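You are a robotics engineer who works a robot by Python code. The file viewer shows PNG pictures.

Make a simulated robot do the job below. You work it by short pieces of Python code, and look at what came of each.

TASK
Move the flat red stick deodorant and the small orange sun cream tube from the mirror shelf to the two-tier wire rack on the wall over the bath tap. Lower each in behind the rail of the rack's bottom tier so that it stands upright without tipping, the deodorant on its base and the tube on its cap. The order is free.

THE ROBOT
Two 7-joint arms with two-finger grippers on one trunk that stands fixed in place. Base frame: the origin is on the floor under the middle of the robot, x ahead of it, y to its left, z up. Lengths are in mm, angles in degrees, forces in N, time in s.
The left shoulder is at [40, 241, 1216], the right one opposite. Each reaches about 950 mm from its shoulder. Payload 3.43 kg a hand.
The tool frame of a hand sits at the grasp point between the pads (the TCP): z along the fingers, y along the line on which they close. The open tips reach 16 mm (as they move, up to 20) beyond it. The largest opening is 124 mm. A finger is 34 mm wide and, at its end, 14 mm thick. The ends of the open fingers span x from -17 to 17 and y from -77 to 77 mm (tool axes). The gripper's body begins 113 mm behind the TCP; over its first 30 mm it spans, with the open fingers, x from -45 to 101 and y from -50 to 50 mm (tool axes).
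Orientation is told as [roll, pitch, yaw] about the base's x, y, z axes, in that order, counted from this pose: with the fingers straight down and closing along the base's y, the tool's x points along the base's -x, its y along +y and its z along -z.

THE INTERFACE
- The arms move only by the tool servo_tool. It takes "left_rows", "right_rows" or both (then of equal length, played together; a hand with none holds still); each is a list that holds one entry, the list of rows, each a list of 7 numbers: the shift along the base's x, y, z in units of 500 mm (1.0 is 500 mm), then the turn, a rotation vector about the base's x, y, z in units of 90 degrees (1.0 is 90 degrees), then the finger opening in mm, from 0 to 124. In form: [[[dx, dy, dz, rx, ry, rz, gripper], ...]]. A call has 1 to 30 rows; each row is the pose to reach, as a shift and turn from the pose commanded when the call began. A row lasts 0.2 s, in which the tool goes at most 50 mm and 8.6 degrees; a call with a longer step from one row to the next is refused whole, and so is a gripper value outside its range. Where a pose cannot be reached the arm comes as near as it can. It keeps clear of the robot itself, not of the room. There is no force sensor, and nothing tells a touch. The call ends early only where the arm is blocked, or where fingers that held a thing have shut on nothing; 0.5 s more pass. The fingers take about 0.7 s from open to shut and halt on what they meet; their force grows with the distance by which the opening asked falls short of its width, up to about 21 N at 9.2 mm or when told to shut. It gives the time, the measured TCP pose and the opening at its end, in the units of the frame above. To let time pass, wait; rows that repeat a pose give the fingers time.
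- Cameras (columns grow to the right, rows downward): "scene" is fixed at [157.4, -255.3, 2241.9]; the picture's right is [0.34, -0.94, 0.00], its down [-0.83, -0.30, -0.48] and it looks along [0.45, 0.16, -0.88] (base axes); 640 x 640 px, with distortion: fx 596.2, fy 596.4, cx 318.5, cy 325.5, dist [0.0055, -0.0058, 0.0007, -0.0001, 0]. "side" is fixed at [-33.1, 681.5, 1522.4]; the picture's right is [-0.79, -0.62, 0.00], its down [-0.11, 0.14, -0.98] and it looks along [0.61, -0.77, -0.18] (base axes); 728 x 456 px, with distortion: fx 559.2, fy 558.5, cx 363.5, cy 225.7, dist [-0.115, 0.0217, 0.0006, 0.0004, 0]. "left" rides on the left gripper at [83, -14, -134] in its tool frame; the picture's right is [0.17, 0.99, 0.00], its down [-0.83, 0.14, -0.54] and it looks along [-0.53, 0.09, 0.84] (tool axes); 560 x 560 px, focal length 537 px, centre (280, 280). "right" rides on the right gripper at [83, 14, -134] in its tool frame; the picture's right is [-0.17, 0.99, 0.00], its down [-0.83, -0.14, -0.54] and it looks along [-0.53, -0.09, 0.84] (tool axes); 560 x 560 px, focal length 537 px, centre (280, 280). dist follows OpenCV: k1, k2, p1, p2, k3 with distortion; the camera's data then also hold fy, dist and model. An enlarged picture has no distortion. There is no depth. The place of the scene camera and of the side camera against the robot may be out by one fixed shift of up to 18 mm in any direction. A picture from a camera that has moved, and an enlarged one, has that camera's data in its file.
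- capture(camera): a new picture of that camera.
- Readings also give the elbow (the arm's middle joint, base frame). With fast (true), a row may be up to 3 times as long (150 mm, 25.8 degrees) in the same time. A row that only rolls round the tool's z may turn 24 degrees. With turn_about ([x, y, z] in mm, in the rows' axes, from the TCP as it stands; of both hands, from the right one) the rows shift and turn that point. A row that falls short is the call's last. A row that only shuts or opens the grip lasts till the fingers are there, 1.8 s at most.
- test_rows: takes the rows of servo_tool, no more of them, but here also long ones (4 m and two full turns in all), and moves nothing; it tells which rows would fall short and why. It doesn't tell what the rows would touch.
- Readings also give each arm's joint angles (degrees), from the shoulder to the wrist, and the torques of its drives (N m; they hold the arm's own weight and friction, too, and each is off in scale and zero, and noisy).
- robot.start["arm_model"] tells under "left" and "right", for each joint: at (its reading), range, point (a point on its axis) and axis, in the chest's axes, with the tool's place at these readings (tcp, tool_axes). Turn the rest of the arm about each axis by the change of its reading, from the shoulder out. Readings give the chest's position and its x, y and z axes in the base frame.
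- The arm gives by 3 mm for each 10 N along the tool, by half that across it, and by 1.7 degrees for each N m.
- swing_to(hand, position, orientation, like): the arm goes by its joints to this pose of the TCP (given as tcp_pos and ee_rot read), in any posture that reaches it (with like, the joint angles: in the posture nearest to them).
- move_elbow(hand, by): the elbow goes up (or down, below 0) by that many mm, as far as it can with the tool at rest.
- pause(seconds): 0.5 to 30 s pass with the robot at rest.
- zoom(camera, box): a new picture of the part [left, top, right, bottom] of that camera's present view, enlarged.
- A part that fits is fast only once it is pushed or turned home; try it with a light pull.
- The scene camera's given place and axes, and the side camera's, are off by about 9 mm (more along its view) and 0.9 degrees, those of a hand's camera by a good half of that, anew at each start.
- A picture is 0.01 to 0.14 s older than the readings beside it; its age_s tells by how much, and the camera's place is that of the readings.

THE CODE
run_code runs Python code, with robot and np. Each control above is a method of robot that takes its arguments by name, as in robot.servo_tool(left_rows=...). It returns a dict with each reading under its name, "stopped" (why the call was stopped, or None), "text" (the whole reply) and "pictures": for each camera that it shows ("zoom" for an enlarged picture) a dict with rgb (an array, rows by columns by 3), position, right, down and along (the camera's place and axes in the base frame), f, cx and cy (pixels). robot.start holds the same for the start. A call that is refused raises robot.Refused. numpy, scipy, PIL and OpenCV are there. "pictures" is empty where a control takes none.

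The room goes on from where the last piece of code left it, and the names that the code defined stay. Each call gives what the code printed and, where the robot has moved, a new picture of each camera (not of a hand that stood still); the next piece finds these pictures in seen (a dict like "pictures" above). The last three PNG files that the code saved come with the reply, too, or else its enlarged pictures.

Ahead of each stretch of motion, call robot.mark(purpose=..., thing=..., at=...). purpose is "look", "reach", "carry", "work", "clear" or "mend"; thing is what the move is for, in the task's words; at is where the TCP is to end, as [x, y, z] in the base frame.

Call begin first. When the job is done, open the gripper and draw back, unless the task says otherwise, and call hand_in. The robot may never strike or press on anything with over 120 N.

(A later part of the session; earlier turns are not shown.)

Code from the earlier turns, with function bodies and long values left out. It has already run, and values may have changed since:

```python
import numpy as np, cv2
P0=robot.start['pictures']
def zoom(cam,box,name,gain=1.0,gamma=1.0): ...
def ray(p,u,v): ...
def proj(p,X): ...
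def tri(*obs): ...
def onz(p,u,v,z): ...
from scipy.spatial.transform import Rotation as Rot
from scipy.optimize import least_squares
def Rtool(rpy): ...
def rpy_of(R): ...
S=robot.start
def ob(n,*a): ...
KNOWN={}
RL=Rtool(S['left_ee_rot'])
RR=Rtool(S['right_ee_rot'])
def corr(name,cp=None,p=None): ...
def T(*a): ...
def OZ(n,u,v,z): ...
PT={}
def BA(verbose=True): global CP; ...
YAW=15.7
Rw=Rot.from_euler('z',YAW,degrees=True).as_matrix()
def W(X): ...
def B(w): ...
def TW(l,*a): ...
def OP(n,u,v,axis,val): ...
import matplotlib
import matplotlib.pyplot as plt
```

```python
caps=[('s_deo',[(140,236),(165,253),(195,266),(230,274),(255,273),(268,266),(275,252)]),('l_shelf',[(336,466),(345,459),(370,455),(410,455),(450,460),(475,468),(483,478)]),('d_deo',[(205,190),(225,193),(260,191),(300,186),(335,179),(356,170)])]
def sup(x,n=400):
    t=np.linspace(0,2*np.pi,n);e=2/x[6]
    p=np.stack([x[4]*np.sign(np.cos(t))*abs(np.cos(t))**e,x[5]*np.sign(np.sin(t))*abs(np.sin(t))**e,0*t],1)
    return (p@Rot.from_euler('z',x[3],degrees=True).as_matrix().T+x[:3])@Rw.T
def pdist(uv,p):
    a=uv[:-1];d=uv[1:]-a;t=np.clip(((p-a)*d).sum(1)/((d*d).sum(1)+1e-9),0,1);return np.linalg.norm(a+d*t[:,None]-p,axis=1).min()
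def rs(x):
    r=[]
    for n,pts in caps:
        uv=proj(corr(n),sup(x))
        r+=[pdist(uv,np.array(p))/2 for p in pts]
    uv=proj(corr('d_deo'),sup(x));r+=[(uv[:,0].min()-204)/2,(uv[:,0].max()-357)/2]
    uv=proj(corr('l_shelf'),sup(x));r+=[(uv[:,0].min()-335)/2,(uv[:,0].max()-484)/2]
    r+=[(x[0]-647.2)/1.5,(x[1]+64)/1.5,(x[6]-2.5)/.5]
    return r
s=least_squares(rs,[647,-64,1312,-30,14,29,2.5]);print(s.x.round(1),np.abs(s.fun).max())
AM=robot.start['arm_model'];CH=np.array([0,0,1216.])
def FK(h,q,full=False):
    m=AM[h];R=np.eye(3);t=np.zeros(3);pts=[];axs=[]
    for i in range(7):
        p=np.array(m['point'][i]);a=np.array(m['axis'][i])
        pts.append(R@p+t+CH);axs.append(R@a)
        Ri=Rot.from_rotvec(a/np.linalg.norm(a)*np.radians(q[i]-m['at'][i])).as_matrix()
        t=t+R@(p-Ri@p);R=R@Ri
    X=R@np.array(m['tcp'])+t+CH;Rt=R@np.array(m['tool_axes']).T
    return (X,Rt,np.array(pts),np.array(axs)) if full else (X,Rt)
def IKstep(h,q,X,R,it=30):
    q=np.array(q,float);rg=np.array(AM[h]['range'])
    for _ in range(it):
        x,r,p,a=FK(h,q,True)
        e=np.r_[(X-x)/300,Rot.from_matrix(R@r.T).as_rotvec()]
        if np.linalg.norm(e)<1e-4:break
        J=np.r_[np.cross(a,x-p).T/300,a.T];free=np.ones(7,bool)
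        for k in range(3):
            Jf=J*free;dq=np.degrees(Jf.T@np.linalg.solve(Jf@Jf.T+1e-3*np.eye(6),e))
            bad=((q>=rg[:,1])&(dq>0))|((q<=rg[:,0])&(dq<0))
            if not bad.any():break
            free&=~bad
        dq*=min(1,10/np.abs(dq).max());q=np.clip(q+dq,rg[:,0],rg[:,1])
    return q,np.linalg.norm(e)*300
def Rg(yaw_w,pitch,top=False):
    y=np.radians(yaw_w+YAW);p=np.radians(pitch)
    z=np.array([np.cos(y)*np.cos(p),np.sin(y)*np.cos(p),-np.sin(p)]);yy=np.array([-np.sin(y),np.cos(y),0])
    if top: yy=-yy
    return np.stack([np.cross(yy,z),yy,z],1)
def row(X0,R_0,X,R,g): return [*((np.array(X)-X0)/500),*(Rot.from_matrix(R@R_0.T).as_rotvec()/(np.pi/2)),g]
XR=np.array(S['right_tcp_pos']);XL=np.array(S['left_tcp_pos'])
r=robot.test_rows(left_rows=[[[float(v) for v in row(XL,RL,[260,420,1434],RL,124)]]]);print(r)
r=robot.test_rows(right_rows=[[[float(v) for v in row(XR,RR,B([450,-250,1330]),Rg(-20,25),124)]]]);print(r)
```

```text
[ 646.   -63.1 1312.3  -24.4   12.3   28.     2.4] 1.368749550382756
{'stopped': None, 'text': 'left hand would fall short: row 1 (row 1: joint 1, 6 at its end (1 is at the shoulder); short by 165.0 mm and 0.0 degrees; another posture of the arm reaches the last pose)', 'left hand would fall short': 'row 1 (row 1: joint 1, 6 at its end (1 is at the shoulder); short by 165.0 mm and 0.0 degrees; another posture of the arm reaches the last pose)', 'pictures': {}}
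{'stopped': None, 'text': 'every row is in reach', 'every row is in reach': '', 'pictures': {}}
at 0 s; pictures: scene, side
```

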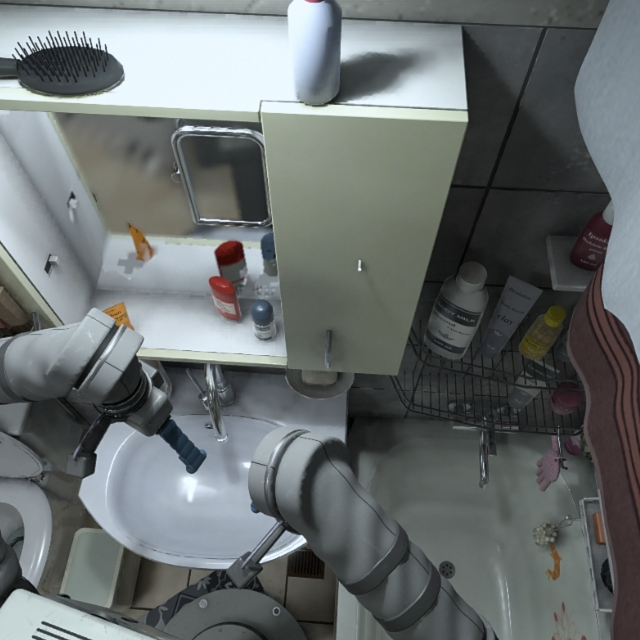

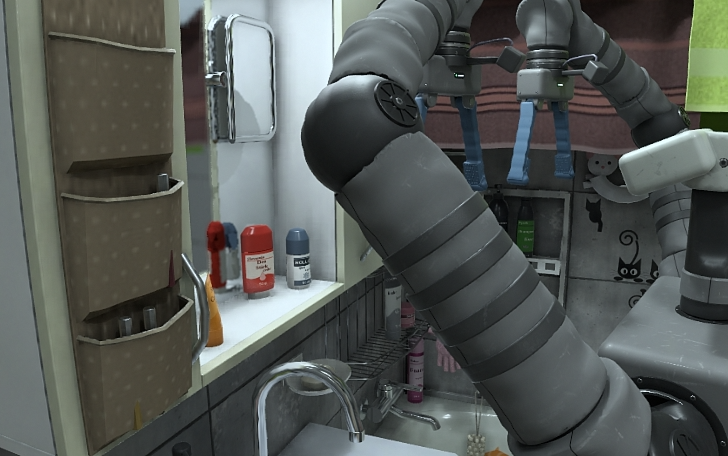

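```python
from scipy.spatial.transform import Slerp
def sim(h,q,X0,R_0,way,show=True):
    out=[]
    for X,R in way:
        n=int(max(np.linalg.norm(X-X0)/25,np.degrees(Rot.from_matrix(R@R_0.T).magnitude())/4))+1
        sl=Slerp([0,1],Rot.from_matrix([R_0,R]));em=0
        for t in np.linspace(0,1,n+1)[1:]:
            q,e=IKstep(h,q,X0+(X-X0)*t,sl(t).as_matrix());em=max(em,e)
        X0,R_0=X,R;p=FK(h,q,True)[2];out.append((q,p,em))
        if show: print(W(X),q.round(0),'err',round(em,1),'elbow',p[3].round(0),'wrist',p[5].round(0))
    return out
qR=np.array(S['right_joint angles']);qL=np.array(S['left_joint angles'])
def test(h,X0,R_0,way,g=124):
    r=robot.test_rows(**{h+'_rows':[[[float(v) for v in row(X0,R_0,X,R,g)] for X,R in way]]});return r['text']
for pit in [20,30]:
    way=[(B([470,-20,1380]),Rg(-23,pit)),(B([646,-63,1315]),Rg(-23,pit)),(B([500,-80,1335]),Rg(-15,pit)),(B([460,-350,1200]),Rg(-10,pit)),(B([500,-560,1080]),Rg(-5,pit)),(B([640,-590,1010]),Rg(-5,pit)),(B([500,-560,1080]),Rg(-5,pit)),(B([450,-300,1250]),Rg(10,pit)),(B([480,40,1350]),Rg(35,pit)),(B([598,124,1295]),Rg(35,pit)),(B([480,0,1330]),Rg(30,pit)),(B([460,-350,1200]),Rg(0,pit)),(B([500,-500,1060]),Rg(-5,pit)),(B([640,-510,990]),Rg(-5,pit))]
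    sim('right',qR,XR,RR,way);print(test('right',XR,RR,way))
for X,R in [([330,400,1434],Rg(-15.7,60)),([330,420,1300],RL),([300,420,1200],RL),([280,450,1100],RL),([330,450,1434],Rg(10,50))]:
    X=np.array(X,float);sim('left',qL,XL,RL,[(X,R)]);print(test('left',XL,RL,[(X,R)]))
```

```text
[ 470.  -20. 1380.] [ 146.   -3.  -93.  102. -143.  120. -114.] err 0.0 elbow [ 245. -192. 1517.] wrist [ 230.  137. 1464.]
[ 646.  -63. 1315.] [ 128.   -5. -103.   83. -153.  102. -114.] err 0.0 elbow [ 332. -180. 1431.] wrist [ 411.  143. 1399.]
[ 500.  -80. 1335.] [ 138.   10.  -96.  115. -150.  110. -109.] err 0.0 elbow [ 289. -272. 1484.] wrist [ 273.   55. 1419.]
[ 460. -350. 1200.] [ 148.   54. -137.  143. -164.   72.  -98.] err 8.1 elbow [ 183. -527. 1398.] wrist [ 311. -236. 1293.]
[ 500. -560. 1080.] [  33.   79.  -36.  116. -151.   35. -143.] err 12.5 elbow [ 109. -598. 1157.] wrist [ 407. -447. 1164.]
[ 640. -590. 1010.] [  49.   55.  -47.   85. -142.   30. -166.] err 0.0 elbow [ 228. -526. 1080.] wrist [ 550. -438. 1094.]
[ 500. -560. 1080.] [  32.   79.  -35.  116. -151.   36. -143.] err 0.0 elbow [ 109. -597. 1156.] wrist [ 407. -447. 1164.]
[ 450. -300. 1250.] [  69.   60.  -39.  141. -150.   86. -155.] err 0.0 elbow [ 237. -547. 1166.] wrist [ 307. -267. 1334.]
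[ 480.   40. 1350.] [  94.   10.  -55.  118. -155.   95. -155.] err 0.0 elbow [ 403. -280. 1262.] wrist [ 305.  -10. 1434.]
[ 598.  124. 1295.] [  88.   -4.  -61.   94. -161.   79. -158.] err 0.0 elbow [ 404. -189. 1217.] wrist [ 396.  103. 1379.]
[ 480.    0. 1330.] [  93.   15.  -56.  123. -159.   98. -152.] err 0.0 elbow [ 399. -311. 1253.] wrist [ 301.  -35. 1414.]
[ 460. -350. 1200.] [  64.   65.  -45.  142. -163.   84. -146.] err 0.0 elbow [ 205. -565. 1160.] wrist [ 316. -275. 1284.]
[ 500. -500. 1060.] [  23.   70.  -26.  123. -164.   48. -144.] err 0.1 elbow [ 120. -581. 1101.] wrist [ 390. -389. 1144.]
[ 640. -510.  990.] [  39.   47.  -38.   94. -162.   41. -159.] err 0.0 elbow [ 226. -495. 1026.] wrist [ 528. -361. 1074.]
right hand would fall short: row 1, 2, 3, 4, 5, 9, 10, 11 (row 1: the arm would meet the other arm; short by 158.0 mm and 33.0 degrees; another posture of the arm reaches the last pose)
[ 470.  -20. 1380.] [ 144.   -2.  -90.   96. -136.  120. -120.] err 0.0 elbow [ 255. -199. 1511.] wrist [ 247.  135. 1503.]
[ 646.  -63. 1315.] [ 126.   -5.  -99.   76. -144.  103. -123.] err 0.0 elbow [ 334. -179. 1427.] wrist [ 428.  141. 1438.]
[ 500.  -80. 1335.] [ 135.   11.  -91.  109. -141.  110. -117.] err 0.0 elbow [ 298. -278. 1475.] wrist [ 291.   56. 1458.]
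[ 460. -350. 1200.] [ 121.   62. -102.  139. -152.   86. -125.] err 0.0 elbow [ 216. -549. 1314.] wrist [ 326. -234. 1323.]
[ 500. -560. 1080.] [ 106.   80. -110.  114. -136.   38. -145.] err 0.0 elbow [ 129. -598. 1231.] wrist [ 424. -443. 1202.]
[ 640. -590. 1010.] [  95.   57. -112.   82. -129.   21. -141.] err 0.0 elbow [ 262. -534. 1225.] wrist [ 567. -434. 1133.]
[ 500. -560. 1080.] [ 107.   80. -111.  114. -136.   38. -145.] err 0.0 elbow [ 129. -598. 1231.] wrist [ 424. -443. 1202.]
[ 450. -300. 1250.] [ 126.   65.  -98.  135. -127.   67. -141.] err 0.0 elbow [ 190. -561. 1319.] wrist [ 323. -259. 1373.]
[ 480.   40. 1350.] [ 128.   19.  -85.  111. -116.   62. -137.] err 0.0 elbow [ 320. -328. 1437.] wrist [ 317.    4. 1473.]
[ 598.  124. 1295.] [ 119.    0.  -90.   87. -120.   54. -141.] err 0.0 elbow [ 361. -213. 1393.] wrist [ 408.  117. 1418.]
[ 480.    0. 1330.] [ 128.   23.  -87.  116. -120.   64. -131.] err 0.0 elbow [ 313. -356. 1434.] wrist [ 314.  -22. 1453.]
[ 460. -350. 1200.] [ 124.   67. -106.  137. -142.   69. -131.] err 0.0 elbow [ 184. -568. 1304.] wrist [ 333. -270. 1323.]
[ 500. -500. 1060.] [ 107.   77. -115.  122. -154.   44. -128.] err 0.0 elbow [ 150. -591. 1236.] wrist [ 408. -385. 1183.]
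[ 640. -510.  990.] [  94.   55. -112.   93. -157.   31. -116.] err 0.0 elbow [ 276. -523. 1221.] wrist [ 546. -357. 1113.]
right hand would fall short: row 1, 2, 3, 4, 9, 10, 11, 12 (row 1: the arm would meet the other arm; short by 147.0 mm and 27.0 degrees; another posture of the arm reaches the last pose)
[ 425.9  295.8 1434. ] [ 169.   67. -103.  102. -133.  159.  150.] err 0.4 elbow [  80.  565. 1385.] wrist [ 208.  400. 1646.]
every row is in reach
[ 431.3  315.  1300. ] [ 170.   68. -130.  105. -128.  164.  132.] err 0.8 elbow [  88.  570. 1372.] wrist [ 331.  420. 1545.]
every row is in reach
[ 402.5  323.2 1200. ] [ 161.   83. -122.  123. -135.  164.  140.] err 10.0 elbow [  78.  602. 1275.] wrist [ 300.  420. 1445.]
left hand would fall short: row 1 (row 1: joint 6, 7 at its end (1 is at the shoulder); short by 415.0 mm and 0.0 degrees; another posture of the arm reaches the last pose)
[ 391.3  357.4 1100. ] [ 108.   98.  -81.  132. -131.  146.  147.] err 21.3 elbow [  17.  608. 1214.] wrist [ 280.  450. 1345.]
left hand would fall short: row 1 (row 1: joint 6, 7 at its end (1 is at the shoulder); short by 503.0 mm and 0.0 degrees; another posture of the arm reaches the last pose)
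[ 439.5  343.9 1434. ] [ 170.   69. -104.  110. -154.  164.  163.] err 18.1 elbow [  75.  573. 1370.] wrist [ 197.  383. 1615.]
left hand would fall short: row 1 (row 1: joint 6, 7 at its end (1 is at the shoulder); short by 350.0 mm and 49.0 degrees; another posture of the arm reaches the last pose)
at 0 s; pictures: scene, side
```

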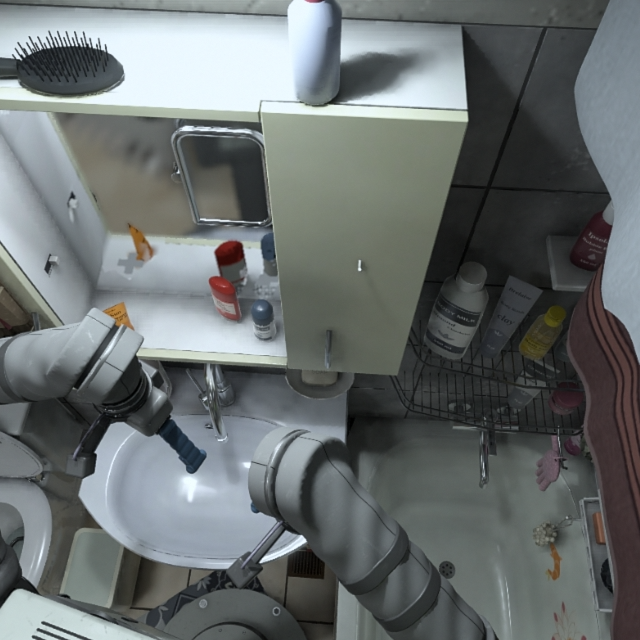

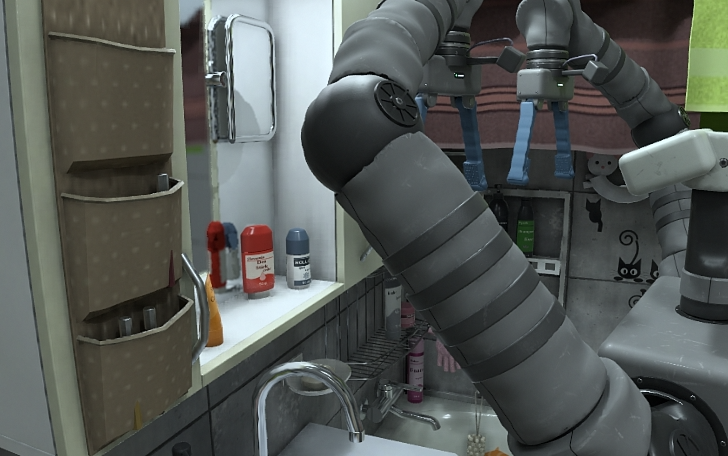

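```python
zoom('side',[495,135,585,195],'d_pad')
zoom('right',[10,220,170,400],'r_padA',1.2,0.8)
zoom('right',[420,150,560,330],'r_padB',1.2,0.8)
for z in [1400,1450,1500,1550]:
    print(z,[OP('s_0',u,v,2,z) for u,v in [(568,335),(583,420),(608,540),(612,620)]])
for b in [-650,-700,-750]:
    print(b,[OP('d_0',u,v,1,b) for u,v in [(450,148),(540,150),(610,153),(687,110)]])
print('pocket',[OP('d_0',183,182,1,b) for b in [230,260,290]],[OP('s_left',22,372,2,z) for z in [1300,1400,1500]])
```

```text
1400 [array([ 557.1, -638.6, 1400. ]), array([ 416.4, -642.8, 1400. ]), array([ 249.6, -652.8, 1400. ]), array([ 153.3, -642.8, 1400. ])]
1450 [array([ 529.1, -617.3, 1450. ]), array([ 396.8, -621.3, 1450. ]), array([ 240. , -630.7, 1450. ]), array([ 149.5, -621.3, 1450. ])]
1500 [array([ 501. , -596.1, 1500. ]), array([ 377.2, -599.8, 1500. ]), array([ 230.4, -608.6, 1500. ]), array([ 145.6, -599.8, 1500. ])]
1550 [array([ 473. , -574.8, 1550. ]), array([ 357.6, -578.2, 1550. ]), array([ 220.8, -586.4, 1550. ]), array([ 141.8, -578.2, 1550. ])]
-650 [array([ 479. , -650. , 1447.4]), array([ 269.4, -650. , 1447.7]), array([ 118.3, -650. , 1445.4]), array([ -31.8, -650. , 1541. ])]
-700 [array([ 491.1, -700. , 1444.7]), array([ 273.5, -700. , 1445. ]), array([ 116.6, -700. , 1442.7]), array([ -39.1, -700. , 1541.9])]
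-750 [array([ 503.1, -750. , 1442.1]), array([ 277.6, -750. , 1442.4]), array([ 115., -750., 1440.]), array([ -46.4, -750. , 1542.9])]
pocket [array([ 537.2,  230. , 1456.3]), array([ 511.6,  260. , 1460.4]), array([ 486. ,  290. , 1464.6])] [array([ 640.9,  352.6, 1300. ]), array([ 581.9,  284.5, 1400. ]), array([ 522.9,  216.5, 1500. ])]
at 0 s; pictures: d_pad.png, r_padA.png, r_padB.png
```

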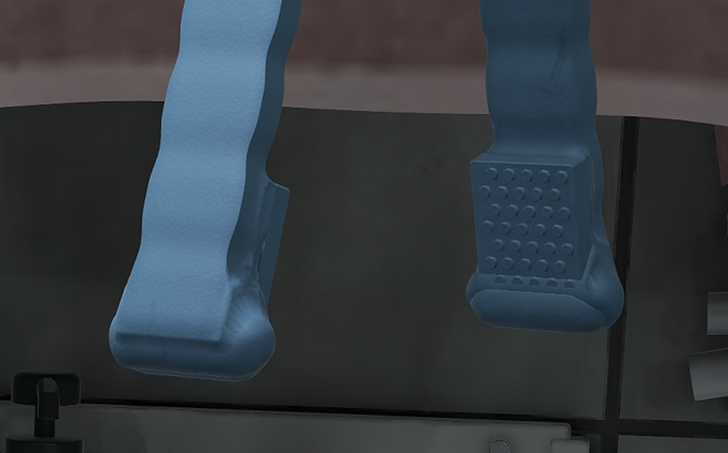

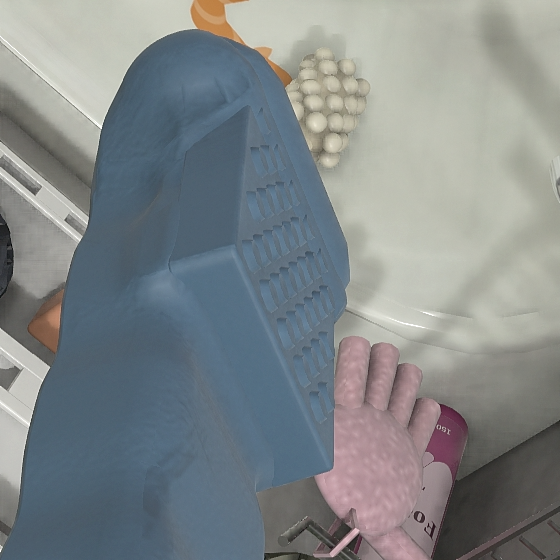

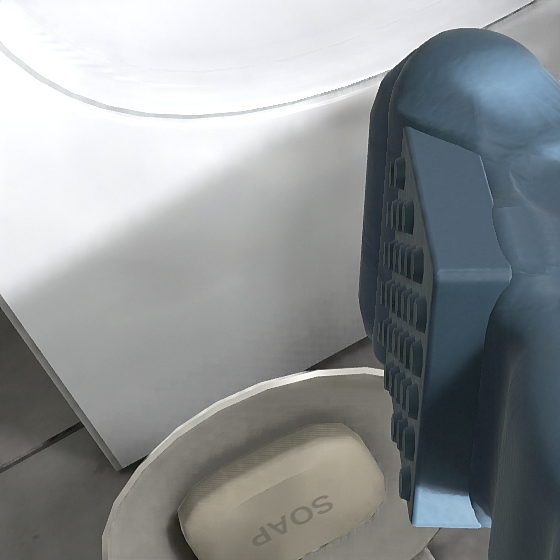

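```python
def OT(n,u,v,axis,val,X,R):
    o,d=ray(corr(n),u,v);o=R.T@(o-X);d=R.T@d;return (o+d*(val-o[axis])/d[axis]).round(1)
for w in [12,13]:
  print([OT('r_padA',u,v,0,x,XR,RR) for u,v,x in [(250,103,w),(236,247,w),(333,468,-w)]],[OT('r_padB',u,v,0,x,XR,RR) for u,v,x in [(405,127,w),(437,272,w),(413,525,-w)]])
from scipy.interpolate import CubicSpline, PchipInterpolator
def path(X0,R_0,g0,way,n=None,vmax=42,wmax=7.5,ease=(True,True)):
    # way: list of (X,R,g); smooth curve through them, eased at the ends
    P=np.array([np.r_[X0,0,0,0,g0]]+[np.r_[X,np.degrees(Rot.from_matrix(R@R_0.T).as_rotvec()),g] for X,R,g in way])
    d=np.diff(P,axis=0);s=np.r_[0,np.cumsum(np.maximum(np.linalg.norm(d[:,:3],axis=1)/vmax,np.linalg.norm(d[:,3:6],axis=1)/wmax))]
    P[:,:3]=P[:,:3]@Rw
    Q=PchipInterpolator(s,P)(np.linspace(0,s[-1],600));Q[:,:3]=Q[:,:3]@Rw.T
    d=np.diff(Q,axis=0);c=np.r_[0,np.cumsum(np.maximum(np.linalg.norm(d[:,:3],axis=1)/vmax,np.linalg.norm(d[:,3:6],axis=1)/wmax))]
    def prof(n):
        v=np.ones(n)
        for i,f in enumerate([.35,.7]):
            if i<n:
                if ease[0]: v[i]=min(v[i],f)
                if ease[1]: v[-1-i]=min(v[-1-i],f)
        return v
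    if n is None:
        n=1
        while prof(n).sum()<c[-1]: n+=1
    v=prof(n);u=np.cumsum(v)/v.sum()*c[-1]
    O=np.stack([np.interp(u,c,Q[:,k]) for k in range(7)],1)
    return [[float(x) for x in np.r_[(o[:3]-X0)/500,o[3:6]/90,np.clip(o[6],0,124)]] for o in O]
def poses(X0,R_0,rows): return [(X0+np.array(r[:3])*500,Rot.from_rotvec(np.array(r[3:6])*np.pi/2).as_matrix()@R_0) for r in rows]
Rd=Rg(-23,30);Gd=B([646,-63,1305])
pre=Gd-Rd[:,2]*130+[0,0,-20]
print(W(pre))
for XLp,RLp in [([300,430,1400],Rg(-15.7,70)),([300,450,1380],Rg(-15.7,70)),([310,430,1380],Rg(-26.4,75)),([300,470,1350],Rg(-20,70)),([320,440,1350],Rg(-26.4,80))]:
    rr_=path(XR,RR,124,[(pre,Rd,90)],n=13);rr_=[[0.,0,0,0,0,0,124]]*3+rr_
    lr_=path(XL,RL,124,[(np.array(XLp,float),RLp,124)],n=12);lr_+= [lr_[-1]]*4
    sim('left',qL,XL,RL,[(np.array(XLp,float),RLp)])
    print(XLp,robot.test_rows(left_rows=[lr_],right_rows=[rr_])['text'])
```

```text
[array([ 12. , -58.7,   8.1]), array([ 12. , -51.4, -18.1]), array([-12. , -51.1, -19.2])] [array([12. , 67.6,  6.5]), array([ 12. ,  61. , -18.8]), array([-12. ,  60.4, -19.7])]
[array([ 13. , -57.6,   6.1]), array([ 13. , -50.5, -19.7]), array([-13. , -51.8, -18. ])] [array([13. , 66.8,  4.5]), array([ 13. ,  60.3, -20.5]), array([-13. ,  60.9, -18.5])]
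[ 542.4  -19.  1350. ]
[ 405.2  332.8 1400. ] [ 170.   70. -109.  104. -134.  164.  145.] err 34.1 elbow [  76.  576. 1363.] wrist [ 231.  422. 1616.]
[300, 430, 1400] left hand would fall short: row 9, 10, 11, 12, 13, 14, 15, 16 (row 9: joint 1, 6 at its end (1 is at the shoulder); short by 6.0 mm and 0.0 degrees; another posture of the arm reaches the last pose)
[ 410.6  352.  1380. ] [ 170.   74. -110.  106. -137.  164.  143.] err 37.5 elbow [  73.  585. 1341.] wrist [ 234.  440. 1596.]
[300, 450, 1380] left hand would fall short: row 9, 10, 11, 12, 13, 14, 15, 16 (row 9: joint 1, 6 at its end (1 is at the shoulder); short by 10.0 mm and 1.0 degrees; another posture of the arm reaches the last pose)
[ 414.8  330.1 1380. ] [ 170.   70. -114.  102. -131.  164.  133.] err 26.4 elbow [  79.  576. 1363.] wrist [ 259.  434. 1606.]
[310, 430, 1380] left hand would fall short: row 10, 11, 12, 13, 14, 15, 16 (row 10: joint 1, 6 at its end (1 is at the shoulder); short by 25.0 mm and 1.0 degrees; another posture of the arm reaches the last pose)
[ 416.   371.3 1350. ] [ 170.   79. -112.  108. -139.  164.  136.] err 37.4 elbow [  68.  596. 1309.] wrist [ 235.  466. 1568.]
[300, 470, 1350] left hand would fall short: row 9, 10, 11, 12, 13, 14, 15, 16 (row 9: joint 1, 6 at its end (1 is at the shoulder); short by 6.0 mm and 0.0 degrees; another posture of the arm reaches the last pose)
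[ 427.1  337.  1350. ] [ 170.   70. -120.  103. -132.  164.  131.] err 23.4 elbow [  82.  577. 1361.] wrist [ 290.  440. 1583.]
[320, 440, 1350] left hand would fall short: row 10, 11, 12, 13, 14, 15, 16 (row 10: joint 1, 6 at its end (1 is at the shoulder); short by 18.0 mm and 0.0 degrees; another posture of the arm reaches the last pose)
at 0 s; pictures: scene, side
```

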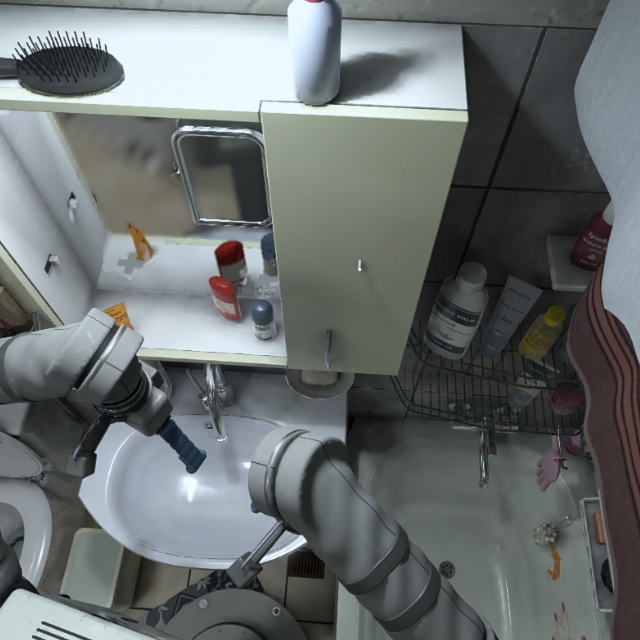

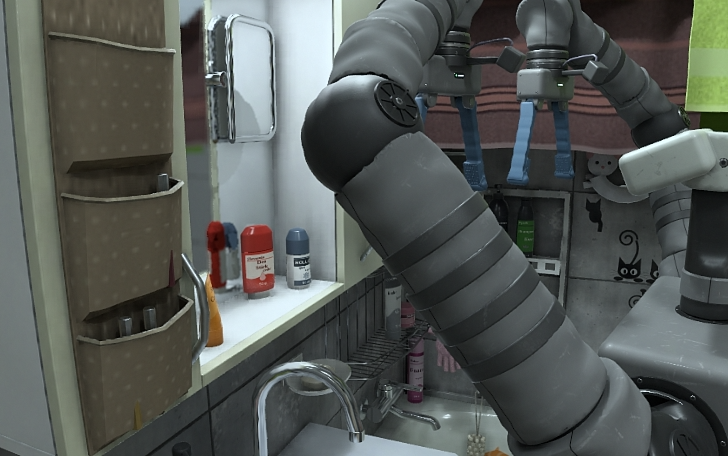

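```python
KNOWN['tA']=XR+RR@[10,-70,9];ob('tA','r_padA',185,112)
KNOWN['tB']=XR+RR@[10,70,9];ob('tB','r_padB',476,110)
print(proj(corr('r_padA'),KNOWN['tA']),proj(corr('r_padB'),KNOWN['tB']))
BA(False)
for w in [12]:
  print([OT('r_padA',u,v,0,x,XR,RR) for u,v,x in [(250,103,w),(236,247,w),(333,468,-w)]],[OT('r_padB',u,v,0,x,XR,RR) for u,v,x in [(405,127,w),(437,272,w),(413,525,-w)]])
for n in ['wr2','wr8','wf2','wf8','drop','flower']: print(n,W(PT[n]))
for XLp,yw,pt in [([340,450,1100],-30,60),([340,450,1100],-40,50),([350,420,1120],-40,45),([350,400,1150],-50,35),([340,450,1080],-26,70),([360,420,1100],-30,45)]:
    RLp=Rg(yw,pt)
    rr_=path(XR,RR,124,[(pre,Rd,90)],n=13);rr_=[[0.,0,0,0,0,0,124]]*3+rr_
    lr_=path(XL,RL,124,[(np.array(XLp,float),RLp,124)],n=16)
    sim('left',qL,XL,RL,[(np.array(XLp,float),RLp)])
    print(XLp,yw,pt,robot.test_rows(left_rows=[lr_],right_rows=[rr_])['text'])
```

```text
[[150.7504697  132.33702317]] [[420.88311046 131.97460132]]
   lf- s_fing [-1.5 -1. ]
[[-5.91 -3.37  6.15  0.13 -0.18 -0.18]
 [-9.82  6.1  -2.34 -0.42  0.04  0.18]
 [-1.11 -1.37 -1.1   0.05  0.28 -0.  ]
 [-4.88  3.37  1.89 -0.13  0.19 -0.08]]
[array([ 12. , -61.3,   5. ]), array([ 12. , -54.2, -20.5]), array([-12. , -54.3, -20.9])] [array([12. , 61.8,  3.7]), array([ 12. ,  55.3, -21.1]), array([-12. ,  55.1, -21.2])]
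wr2 [ 698.2 -464.8  920.3]
wr8 [ 698.9 -585.9  920.3]
wf2 [ 603.3 -464.8  920.3]
wf8 [ 582.8 -585.8  920.3]
drop [ 634.3  -57.6 1278.8]
flower [ 596.4 -131.9 1255.7]
[ 449.1  341.2 1100. ] [ -10.   60.   55.  137. -149.  145.  135.] err 22.5 elbow [  31.  570. 1053.] wrist [ 221.  480. 1312.]
[340, 450, 1100] -30 60 left hand would fall short: row 1, 2, 3, 4, 5, 6, 7, 8, 9, 10, 11, 12, 13, 14 (row 1: joint 6, 7 at its end (1 is at the shoulder); short by 5.0 mm and 0.0 degrees; another posture of the arm reaches the last pose)
right hand would fall short: row 12, 13 (row 12: the arm would meet the other arm; short by 18.0 mm and 3.0 degrees; no clear posture reaches the last pose from here; it does with the tool turned by [8.0, -22.0, 18.0] degrees about the base axes)
[ 449.1  341.2 1100. ] [ -10.   51.   60.  136. -141.  138.  124.] err 20.0 elbow [  18.  542. 1006.] wrist [ 196.  515. 1288.]
[340, 450, 1100] -40 50 left hand would fall short: row 1, 2, 3, 4, 5, 6, 7, 8, 9, 10, 11, 12 (row 1: joint 6, 7 at its end (1 is at the shoulder); short by 5.0 mm and 1.0 degrees; another posture of the arm reaches the last pose)
[ 450.6  309.6 1120. ] [  -4.   50.   57.  139. -140.  137.  130.] err 21.6 elbow [ 43. 537. 998.] wrist [ 192.  491. 1293.]
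[350, 420, 1120] -40 45 left hand would fall short: row 1, 2, 3, 4, 5, 6, 7, 8, 9, 10, 11, 12, 13 (row 1: joint 6, 7 at its end (1 is at the shoulder); short by 5.0 mm and 1.0 degrees; another posture of the arm reaches the last pose)
right hand would fall short: row 12, 13 (row 12: the arm would meet the other arm; short by 24.0 mm and 4.0 degrees; no clear posture reaches the last pose from here; it does with the tool turned by [8.0, -22.0, 18.0] degrees about the base axes)
[ 445.2  290.4 1150. ] [   4.   45.   58.  137. -133.  137.  123.] err 18.9 elbow [ 74. 517. 975.] wrist [ 184.  513. 1291.]
[350, 400, 1150] -50 35 left hand would fall short: row 1, 2, 3, 4, 5, 6, 7, 8, 9, 10, 11 (row 1: joint 6, 7 at its end (1 is at the shoulder); short by 5.0 mm and 1.0 degrees; another posture of the arm reaches the last pose)
[ 449.1  341.2 1080. ] [ -10.   66.   47.  135. -152.  148.  141.] err 23.9 elbow [  39.  586. 1088.] wrist [ 258.  465. 1310.]
[340, 450, 1080] -26 70 left hand would fall short: row 1, 2, 3, 4, 5, 6, 7, 8, 9, 10, 11, 12, 13, 14 (row 1: joint 6, 7 at its end (1 is at the shoulder); short by 5.0 mm and 0.0 degrees; another posture of the arm reaches the last pose)
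right hand would fall short: row 12, 13, 14 (row 12: the arm would meet the other arm; short by 18.0 mm and 3.0 degrees; no clear posture reaches the last pose from here; it does with the tool turned by [8.0, -22.0, 18.0] degrees about the base axes)
[ 460.2  306.9 1100. ] [  -8.   49.   55.  144. -145.  130.  143.] err 28.9 elbow [ 26. 533. 993.] wrist [ 194.  465. 1274.]
[360, 420, 1100] -30 45 left hand would fall short: row 1, 2, 3, 4, 5, 6, 7, 8, 9, 10, 11, 12, 13, 14, 15, 16 (row 1: joint 6, 7 at its end (1 is at the shoulder); short by 6.0 mm and 1.0 degrees; no clear posture reaches the last pose from here; it does with the tool turned by [-10.0, 3.0, -11.0] degrees about the base axes)
right hand would fall short: row 11, 12, 13, 14, 15, 16 (row 11: the arm would meet the other arm; short by 24.0 mm and 4.0 degrees; no clear posture reaches the last pose from here; it does with the tool turned by [8.0, -22.0, 18.0] degrees about the base axes)
at 0 s; pictures: scene, side
```

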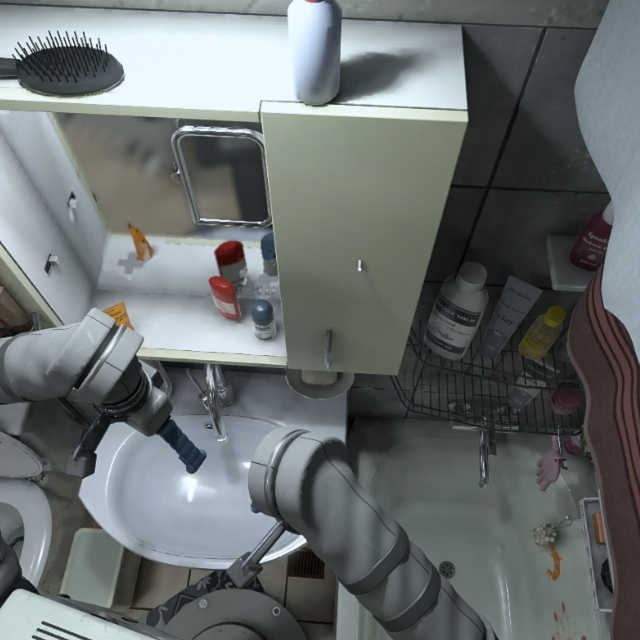

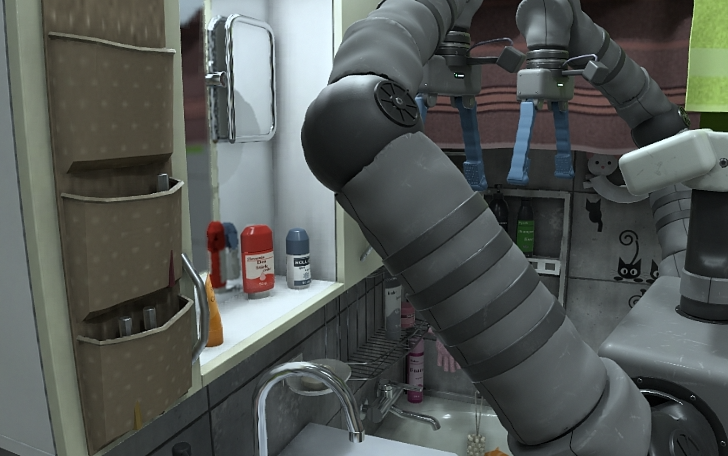

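```python
def segd(p,a,b):
    d=b-a;t=np.clip(((p-a)@d)/(d@d),0,1);return np.linalg.norm(a+np.outer(t,d)-p,axis=1)
side=np.array(P0['side']['position'])
def armpts(h,q):
    X,R,p,a=FK(h,q,True)
    ch=[p[1],p[3],p[5],X];o=[]
    for i in range(3): o+=[ch[i]+(ch[i+1]-ch[i])*t for t in np.linspace(0,1,6)]
    o+=[X+R@[100,0,-150],X+R@[0,70,0],X+R@[0,-70,0]]
    return np.array(o),X,R
rng=np.random.default_rng(0);c=[]
for i in range(6000):
    q=np.array([rng.uniform(20,150),rng.uniform(30,95),rng.uniform(-120,0),rng.uniform(70,135),rng.uniform(-150,-70),rng.uniform(90,155),rng.uniform(110,160)])
    o,X,R=armpts('left',q)
    w=o@Rw
    if w[:,0].max()>450 or X[2]<1030 or o[:,1].max()>600: continue
    vis=min(segd(o[3:],side,B(t)).min() for t in [[640,-520,930],[560,-560,960],[600,124,1240],[646,-63,1240]])
    cl=min(segd(o,np.array([280,150,1480.]),np.array([640,113,1300.])).min(),segd(o,np.array([280,150,1480.]),np.array([330,150,1330.])).min())
    if vis>75 and cl>220: c.append((np.linalg.norm(q-qL),q,X,vis,cl))
c.sort(key=lambda x:x[0])
cands=[]
for d,q,X,vis,cl in c[:8]:
    way=[(*FK('left',qL+(q-qL)*t),124) for t in np.linspace(0,1,7)[1:]]
    lr_=path(XL,RL,124,way)
    print(round(d),q.round(0),X.round(0),rpy_of(way[-1][1]).round(0),round(vis),round(cl),'amax',max(W(x[0])[0] for x in way),len(lr_),robot.test_rows(left_rows=[lr_])['text'])
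    cands.append((q,way))
```

```text
95 [  71.   47. -100.  118.  -82.  154.  155.] [ 167.  221. 1076.] [-108.   49. -112.] 132 236 amax 373.1 17 every row is in reach
97 [  67.   31. -101.  110.  -72.  150.  156.] [ 181.  146. 1077.] [-118.   41. -123.] 124 243 amax 360.6 18 every row is in reach
107 [  83.   75. -116.  123.  -88.  150.  144.] [ 121.  311. 1061.] [-100.   51.  -85.] 181 316 amax 406.2 17 every row is in reach
109 [ 144.   76.   -9.  133. -108.  145.  159.] [  83.  307. 1453.] [  88.  -61. -107.] 112 247 amax 308.0 17 every row is in reach
109 [  75.   36. -104.  127.  -76.  148.  121.] [ 129.  210. 1102.] [-102.    8. -117.] 148 255 amax 357.4 21 every row is in reach
109 [ 65.  36. -88. 126. -96. 155. 117.] [ 138.  199. 1052.] [ -84.    4. -114.] 120 253 amax 362.4 20 every row is in reach
109 [  67.   47. -109.  133.  -79.  154.  150.] [  92.  262. 1114.] [-123.   34. -134.] 165 262 amax 364.1 20 left hand would fall short: row 20 (row 20: the arm would meet the robot's body; short by 5.0 mm and 2.0 degrees; no clear posture reaches the last pose from here; it does with the tool turned by [9.0, 9.0, 8.0] degrees about the base axes)
110 [ 101.   78. -115.  133. -101.  150.  122.] [ 125.  333. 1060.] [-66.  26. -76.] 158 264 amax 405.6 17 every row is in reach
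at 0 s; pictures: scene, side
```

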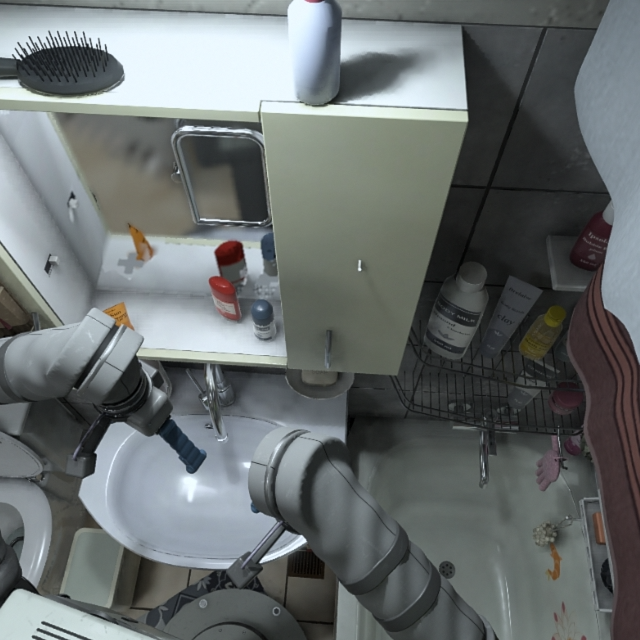

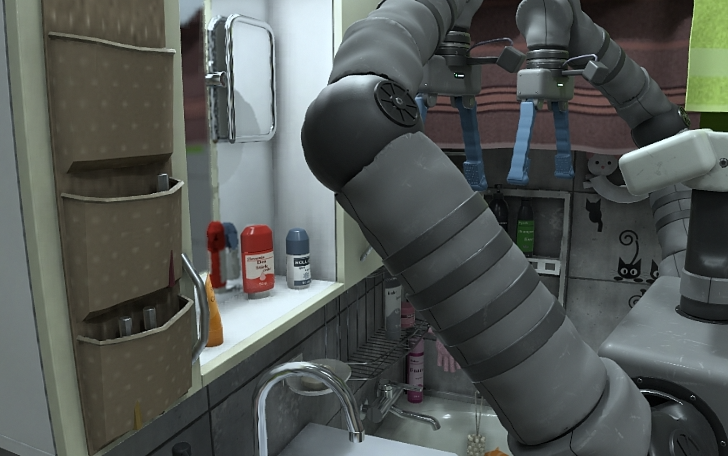

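```python
c=[]
for i in range(9000):
    q=np.array([rng.uniform(20,150),rng.uniform(50,100),rng.uniform(-130,0),rng.uniform(95,138),rng.uniform(-155,-100),rng.uniform(120,158),rng.uniform(110,160)])
    o,X,R=armpts('left',q)
    w=o@Rw
    if w[:,0].max()>440 or X[2]<1040 or o[:,1].max()>610 or R[2,2]>-0.8: continue
    vis=min(segd(o[3:],side,B(t)).min() for t in [[640,-520,930],[560,-560,960],[600,124,1240],[646,-63,1240]])
    cl=min(segd(o,np.array([280,150,1480.]),np.array([640,113,1300.])).min(),segd(o,np.array([280,150,1480.]),np.array([330,150,1330.])).min())
    if vis>70 and cl>220: c.append((np.linalg.norm(q-qL),q,X,vis,cl))
c.sort(key=lambda x:x[0])
cands=[]
Gd=B([648,-65,1305]);pre=Gd-Rd[:,2]*130+[0,0,-20]
for d,q,X,vis,cl in c[:10]:
    way=[(*FK('left',qL+(q-qL)*t),124) for t in np.linspace(0,1,7)[1:]]
    am=max((armpts('left',qL+(q-qL)*t)[0]@Rw)[:,0].max() for t in np.linspace(0,1,12))
    lr_=path(XL,RL,124,way)
    rr_=path(XR,RR,124,[(pre,Rd,90)],n=13);rr_=[[0.,0,0,0,0,0,124]]*(len(lr_)-12)+rr_
    print(round(d),q.round(0),X.round(0),rpy_of(way[-1][1]).round(0),round(vis),round(cl),'amax',round(am),len(lr_),robot.test_rows(left_rows=[lr_+[lr_[-1]]],right_rows=[rr_])['text'])
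    cands.append((q,way))
```

```text
96 [ 119.  100.  -96.  121. -115.  154.  155.] [ 240.  418. 1113.] [-23.  18.   0.] 71 290 amax 488 15 every row is in reach
103 [ 118.   92. -108.  132. -114.  145.  143.] [ 214.  376. 1052.] [-23.  20. -31.] 73 275 amax 486 16 every row is in reach
112 [ 105.   98.  -91.  127. -135.  146.  130.] [ 270.  471. 1045.] [ -5.  10. -24.] 73 325 amax 519 17 every row is in reach
113 [ 115.   86. -108.  137. -103.  138.  118.] [ 189.  335. 1057.] [-35.   6. -69.] 87 230 amax 476 16 every row is in reach
115 [  70.   82.  -62.  133. -109.  143.  154.] [ 217.  329. 1050.] [-25.  24. -35.] 79 227 amax 501 15 every row is in reach
116 [ 115.   99. -101.  136. -122.  157.  122.] [ 176.  389. 1061.] [-26.  15. -42.] 82 290 amax 474 17 every row is in reach
118 [  71.   83.  -61.  136. -115.  149.  143.] [ 202.  342. 1052.] [-25.  23. -42.] 86 221 amax 493 15 every row is in reach
125 [  83.   92.  -71.  136. -119.  143.  118.] [ 223.  388. 1048.] [-20.  10. -56.] 72 259 amax 491 16 every row is in reach
127 [  63.   91.  -54.  137. -127.  155.  159.] [ 196.  395. 1048.] [-3. 29. -7.] 84 251 amax 501 16 every row is in reach
130 [  72.   99.  -62.  138. -113.  141.  137.] [ 185.  392. 1051.] [-20.  17. -37.] 85 277 amax 496 17 every row is in reach
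at 0 s; pictures: scene, side
```

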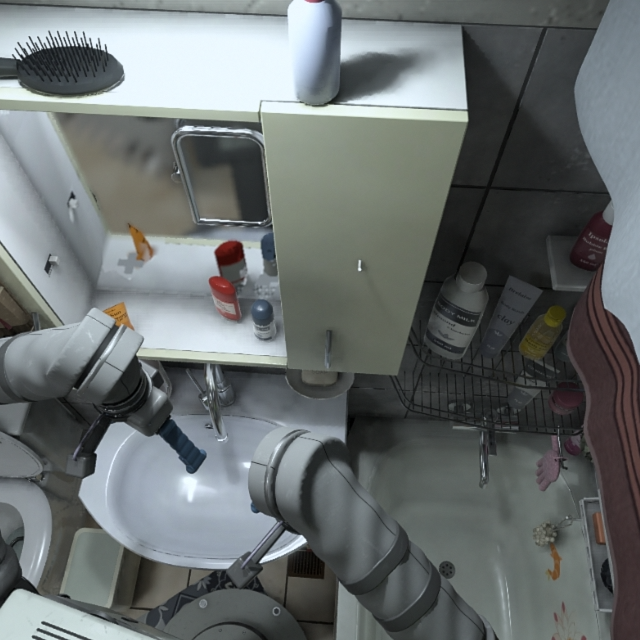

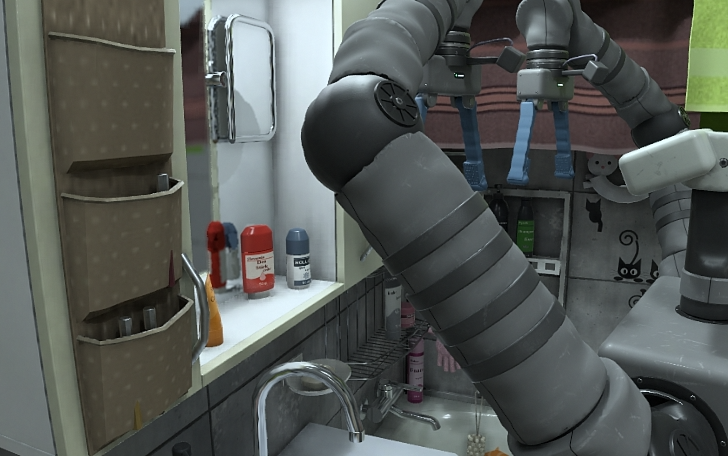

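```python
cands=[]
for wr,rpy in [([260,490,1300],[-25,15,-20]),([260,490,1300],[-35,15,-30]),([250,480,1290],[-35,5,-40]),([270,480,1290],[-40,15,-40]),([250,500,1280],[-45,10,-30]),([260,470,1280],[-45,20,-45]),([260,490,1290],[-35,0,-20]),([260,490,1290],[-45,0,-20])]:
    R=Rtool(rpy);X=np.array(wr)+R[:,2]*245
    lr_=path(XL,RL,124,[(X,R,124)])
    am=max(W(x-r[:,2]*245)[0] for x,r in poses(XL,RL,lr_))
    rr_=path(XR,RR,124,[(pre,Rd,90)],n=13);rr_=[[0.,0,0,0,0,0,124]]*(len(lr_)-11)+rr_
    print(wr,rpy,X.round(0),'amax',am,len(lr_),robot.test_rows(left_rows=[lr_+[lr_[-1]]*2],right_rows=[rr_])['text'])
    o=sim('left',qL,XL,RL,[(X,R)])
    print('vis',[round(segd(armpts('left',o[-1][0])[0][3:],side,B(t)).min()) for t in [[640,-520,930],[560,-560,960],[600,124,1240],[646,-63,1240]]])
    cands.append((X,R))
```

```text
[260, 490, 1300] [-25, 15, -20] [ 171.  412. 1086.] amax 382.9 15 left hand would fall short: row 1, 2, 3, 4, 5, 6, 7, 8, 9, 10, 11, 12, 13, 14, 15, 16, 17 (row 1: joint 6, 7 at its end (1 is at the shoulder); short by 8.0 mm and 0.0 degrees; another posture of the arm reaches the last pose)
right hand would fall short: row 12, 13, 14, 15, 16, 17 (row 12: the arm would meet the other arm; short by 27.0 mm and 4.0 degrees; no clear posture reaches the last pose from here; it does with the tool turned by [8.0, -22.0, 18.0] degrees about the base axes)
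[ 275.8  350.8 1085.5] [ 54. 116. -49. 132. -91. 124. 142.] err 42.7 elbow [ -61.  581. 1314.] wrist [ 260.  490. 1300.]
vis [109, 121, 76, 114]
[260, 490, 1300] [-35, 15, -30] [ 145.  394. 1106.] amax 382.9 14 left hand would fall short: row 1, 2, 3, 4, 5, 6, 7, 8, 9, 10, 11, 12, 13, 14, 15, 16 (row 1: joint 6, 7 at its end (1 is at the shoulder); short by 8.0 mm and 1.0 degrees; another posture of the arm reaches the last pose)
right hand would fall short: row 11, 12, 13, 14, 15, 16 (row 11: the arm would meet the other arm; short by 28.0 mm and 4.0 degrees; no clear posture reaches the last pose from here; it does with the tool turned by [8.0, -22.0, 18.0] degrees about the base axes)
[ 246.   340.4 1106.1] [ 48. 119. -45. 132. -84. 127. 130.] err 43.3 elbow [ -61.  573. 1338.] wrist [ 260.  490. 1300.]
vis [99, 111, 76, 114]
[250, 480, 1290] [-35, 5, -40] [ 146.  384. 1090.] amax 370.6 14 left hand would fall short: row 1, 2, 3, 4, 5, 6, 7, 8, 9, 10, 11, 12, 13, 14, 15, 16 (row 1: joint 6, 7 at its end (1 is at the shoulder); short by 8.0 mm and 1.0 degrees; another posture of the arm reaches the last pose)
right hand would fall short: row 11, 12, 13, 14, 15, 16 (row 11: the arm would meet the other arm; short by 28.0 mm and 4.0 degrees; no clear posture reaches the last pose from here; it does with the tool turned by [8.0, -22.0, 18.0] degrees about the base axes)
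[ 244.6  329.7 1090.1] [ -60.   71.   82.  135. -118.  164.  112.] err 38.1 elbow [ -38.  597. 1167.] wrist [ 250.  480. 1290.]
vis [122, 147, 86, 119]
[270, 480, 1290] [-40, 15, -40] [ 132.  391. 1109.] amax 389.8 14 left hand would fall short: row 1, 2, 3, 4, 5, 6, 7, 8, 9, 10, 11, 12, 13, 14, 15, 16 (row 1: joint 6, 7 at its end (1 is at the shoulder); short by 8.0 mm and 1.0 degrees; another posture of the arm reaches the last pose)
right hand would fall short: row 11, 12, 13, 14, 15, 16 (row 11: the arm would meet the other arm; short by 28.0 mm and 4.0 degrees; no clear posture reaches the last pose from here; it does with the tool turned by [8.0, -22.0, 18.0] degrees about the base axes)
[ 232.3  340.4 1108.7] [ 44. 117. -43. 133. -87. 132. 121.] err 38.2 elbow [ -46.  577. 1338.] wrist [ 270.  480. 1290.]
vis [102, 114, 80, 118]
[250, 500, 1280] [-45, 10, -30] [ 137.  365. 1109.] amax 376.0 14 left hand would fall short: row 1, 2, 3, 4, 5, 6, 7, 8, 9, 10, 11, 12, 13, 14, 15, 16 (row 1: joint 6, 7 at its end (1 is at the shoulder); short by 9.0 mm and 1.0 degrees; another posture of the arm reaches the last pose)
right hand would fall short: row 11, 12, 13, 14, 15, 16 (row 11: the arm would meet the other arm; short by 34.0 mm and 5.0 degrees; no clear posture reaches the last pose from here; it does with the tool turned by [8.0, -22.0, 18.0] degrees about the base axes)
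[ 231.   314.2 1109.4] [ -51.   68.   74.  133. -109.  164.  127.] err 57.2 elbow [ -40.  592. 1141.] wrist [ 250.  500. 1280.]
vis [138, 160, 100, 136]
[260, 470, 1280] [-45, 20, -45] [  96.  389. 1117.] amax 377.5 15 left hand would fall short: row 1, 2, 3, 4, 5, 6, 7, 8, 9, 10, 11, 12, 13, 14, 15, 16, 17 (row 1: joint 6, 7 at its end (1 is at the shoulder); short by 8.0 mm and 1.0 degrees; another posture of the arm reaches the last pose)
right hand would fall short: row 12, 13, 14, 15, 16, 17 (row 12: the arm would meet the other arm; short by 24.0 mm and 4.0 degrees; no clear posture reaches the last pose from here; it does with the tool turned by [8.0, -22.0, 18.0] degrees about the base axes)
[ 197.4  349.  1117.2] [ 43. 119. -44. 136. -90. 139. 115.] err 41.4 elbow [ -51.  572. 1348.] wrist [ 260.  470. 1280.]
vis [99, 111, 90, 124]
[260, 490, 1290] [-35, 0, -20] [ 212.  358. 1089.] amax 382.9 14 left hand would fall short: row 1, 2, 3, 4, 5, 6, 7, 8, 9, 10, 11, 12, 13, 14, 15, 16 (row 1: joint 6, 7 at its end (1 is at the shoulder); short by 8.0 mm and 1.0 degrees; another posture of the arm reaches the last pose)
right hand would fall short: row 11, 12, 13, 14, 15, 16 (row 11: the arm would meet the other arm; short by 33.0 mm and 5.0 degrees; no clear posture reaches the last pose from here; it does with the tool turned by [8.0, -22.0, 18.0] degrees about the base axes)
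[ 300.9  287.2 1089.3] [ -16.   64.   50.  132. -122.  163.  137.] err 52.8 elbow [  20.  580. 1076.] wrist [ 260.  490. 1290.]
vis [134, 159, 86, 123]
[260, 490, 1290] [-45, 0, -20] [ 201.  327. 1117.] amax 382.9 13 left hand would fall short: row 1, 2, 3, 4, 5, 6, 7, 8, 9, 10, 11, 12, 13, 14, 15 (row 1: joint 6, 7 at its end (1 is at the shoulder); short by 11.0 mm and 1.0 degrees; another posture of the arm reaches the last pose)
right hand would fall short: row 9, 10, 11, 12, 13, 14, 15 (row 9: the arm would meet the other arm; short by 12.0 mm and 2.0 degrees; no clear posture reaches the last pose from here; it does with the tool turned by [8.0, -22.0, 18.0] degrees about the base axes)
[ 281.8  260.7 1116.8] [  -4.   58.   44.  132. -113.  164.  148.] err 63.7 elbow [  50.  564. 1041.] wrist [ 260.  490. 1290.]
vis [127, 152, 86, 123]
at 0 s; pictures: scene, side
```

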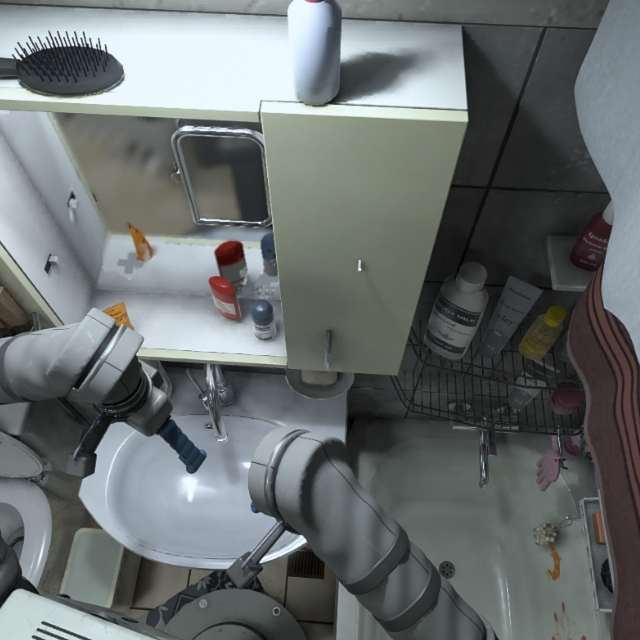

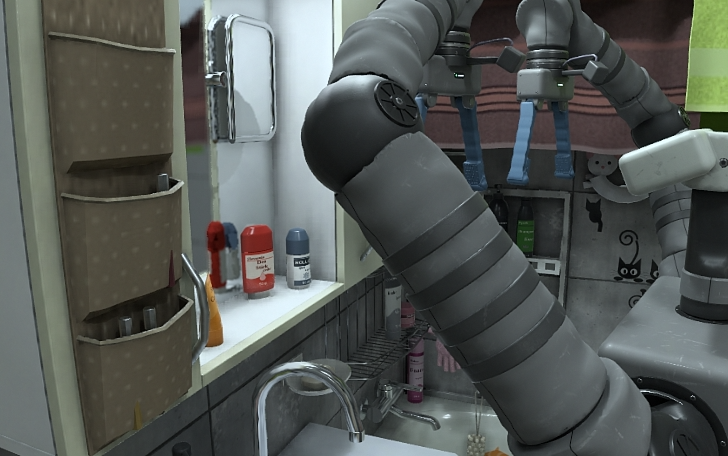

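```python
rgL=np.array(AM['left']['range'])
ts=np.linspace(0,1,9)
def qb(x,t): return (1-t)**2*qL+2*t*(1-t)*x[:7]+t*t*x[7:]
def cost(x):
    r=[];Xp,Rp=XL,RL
    for t in ts[1:]:
        q=qb(x,t);X,R,p,a=FK('left',q,True)
        r+=[max(0,(Rw.T@p[5])[0]-400)/3,max(0,(Rw.T@X)[0]-400)/3]
        r+=list(np.maximum(0,q-(rgL[:,1]-12*min(1,2*t)))/1)+list(np.maximum(0,(rgL[:,0]+10)-q))
        r+=list((X-Xp)/42)+list(np.degrees(Rot.from_matrix(R@Rp.T).as_rotvec())/5);Xp,Rp=X,R
    r+=[max(0,p[5][2]-1305)/5,max(0,380-X[1])/10,max(0,200-X[0])/10,max(0,1070-X[2])/10,max(0,p[3][2]-1270)/10]
    r+=list((x[:7]-qL)/60)+list((x[7:]-x[:7])/60)
    return r
s=least_squares(cost,np.r_[140,60,-95,120,-110,150,150,115,99,-101,134,-115,150,135],max_nfev=25)
print(s.x.round(0),s.cost)
wayL=[(*FK('left',qb(s.x,t)),124) for t in ts[1:]]
for X,R,g in wayL: print(X.round(0),rpy_of(R).round(0),'wrist wall',W(X-R[:,2]*245),'tcp wall',W(X))
lr_=path(XL,RL,124,wayL)
rr_=path(XR,RR,124,[(pre,Rd,90)]);print(len(lr_),len(rr_))
for dl in [0,2,4]:
    r2=[[0.,0,0,0,0,0,124]]*dl+path(XR,RR,124,[(pre,Rd,90)],n=max(len(rr_),len(lr_)-dl));l2=lr_+[lr_[-1]]*(len(r2)-len(lr_))
    print(dl,robot.test_rows(left_rows=[l2],right_rows=[r2])['text'])
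```

```text
[ 139.   71.  -85.  127. -102.  153.  160.  136.  102. -112.  132. -117.
  133.  149.] 12.30578247926338
[ 332.  138. 1409.] [ -1.  -0. -14.] wrist wall [ 358.3   47.2 1654.4] tcp wall [ 357.    43.1 1409.4]
[ 328.  205. 1373.] [ -2.  -1. -17.] wrist wall [ 373.6  116.8 1617.8] tcp wall [ 371.   108.3 1373. ]
[ 322.  261. 1329.] [ -3.  -1. -18.] wrist wall [ 385.   177.6 1573.5] tcp wall [ 380.2  163.9 1328.9]
[ 314.  306. 1280.] [ -5.  -1. -19.] wrist wall [ 392.9  229.8 1524.1] tcp wall [ 385.2  209.6 1280. ]
[ 306.  341. 1229.] [ -7.  -2. -20.] wrist wall [ 397.7  274.1 1471.8] tcp wall [ 386.9  246.  1228.7]
[ 298.  368. 1176.] [ -9.  -3. -20.] wrist wall [ 400.   311.4 1417.9] tcp wall [ 386.3  274.  1176.2]
[ 290.  388. 1123.] [-11.  -4. -20.] wrist wall [ 400.3  342.6 1362.9] tcp wall [ 384.6  295.2 1123.1]
[ 284.  403. 1069.] [-13.  -5. -19.] wrist wall [ 398.8  368.5 1306.5] tcp wall [ 382.3  311.4 1068.8]
15 12
0 every row is in reach
2 every row is in reach
4 every row is in reach
at 0 s; pictures: scene, side
```

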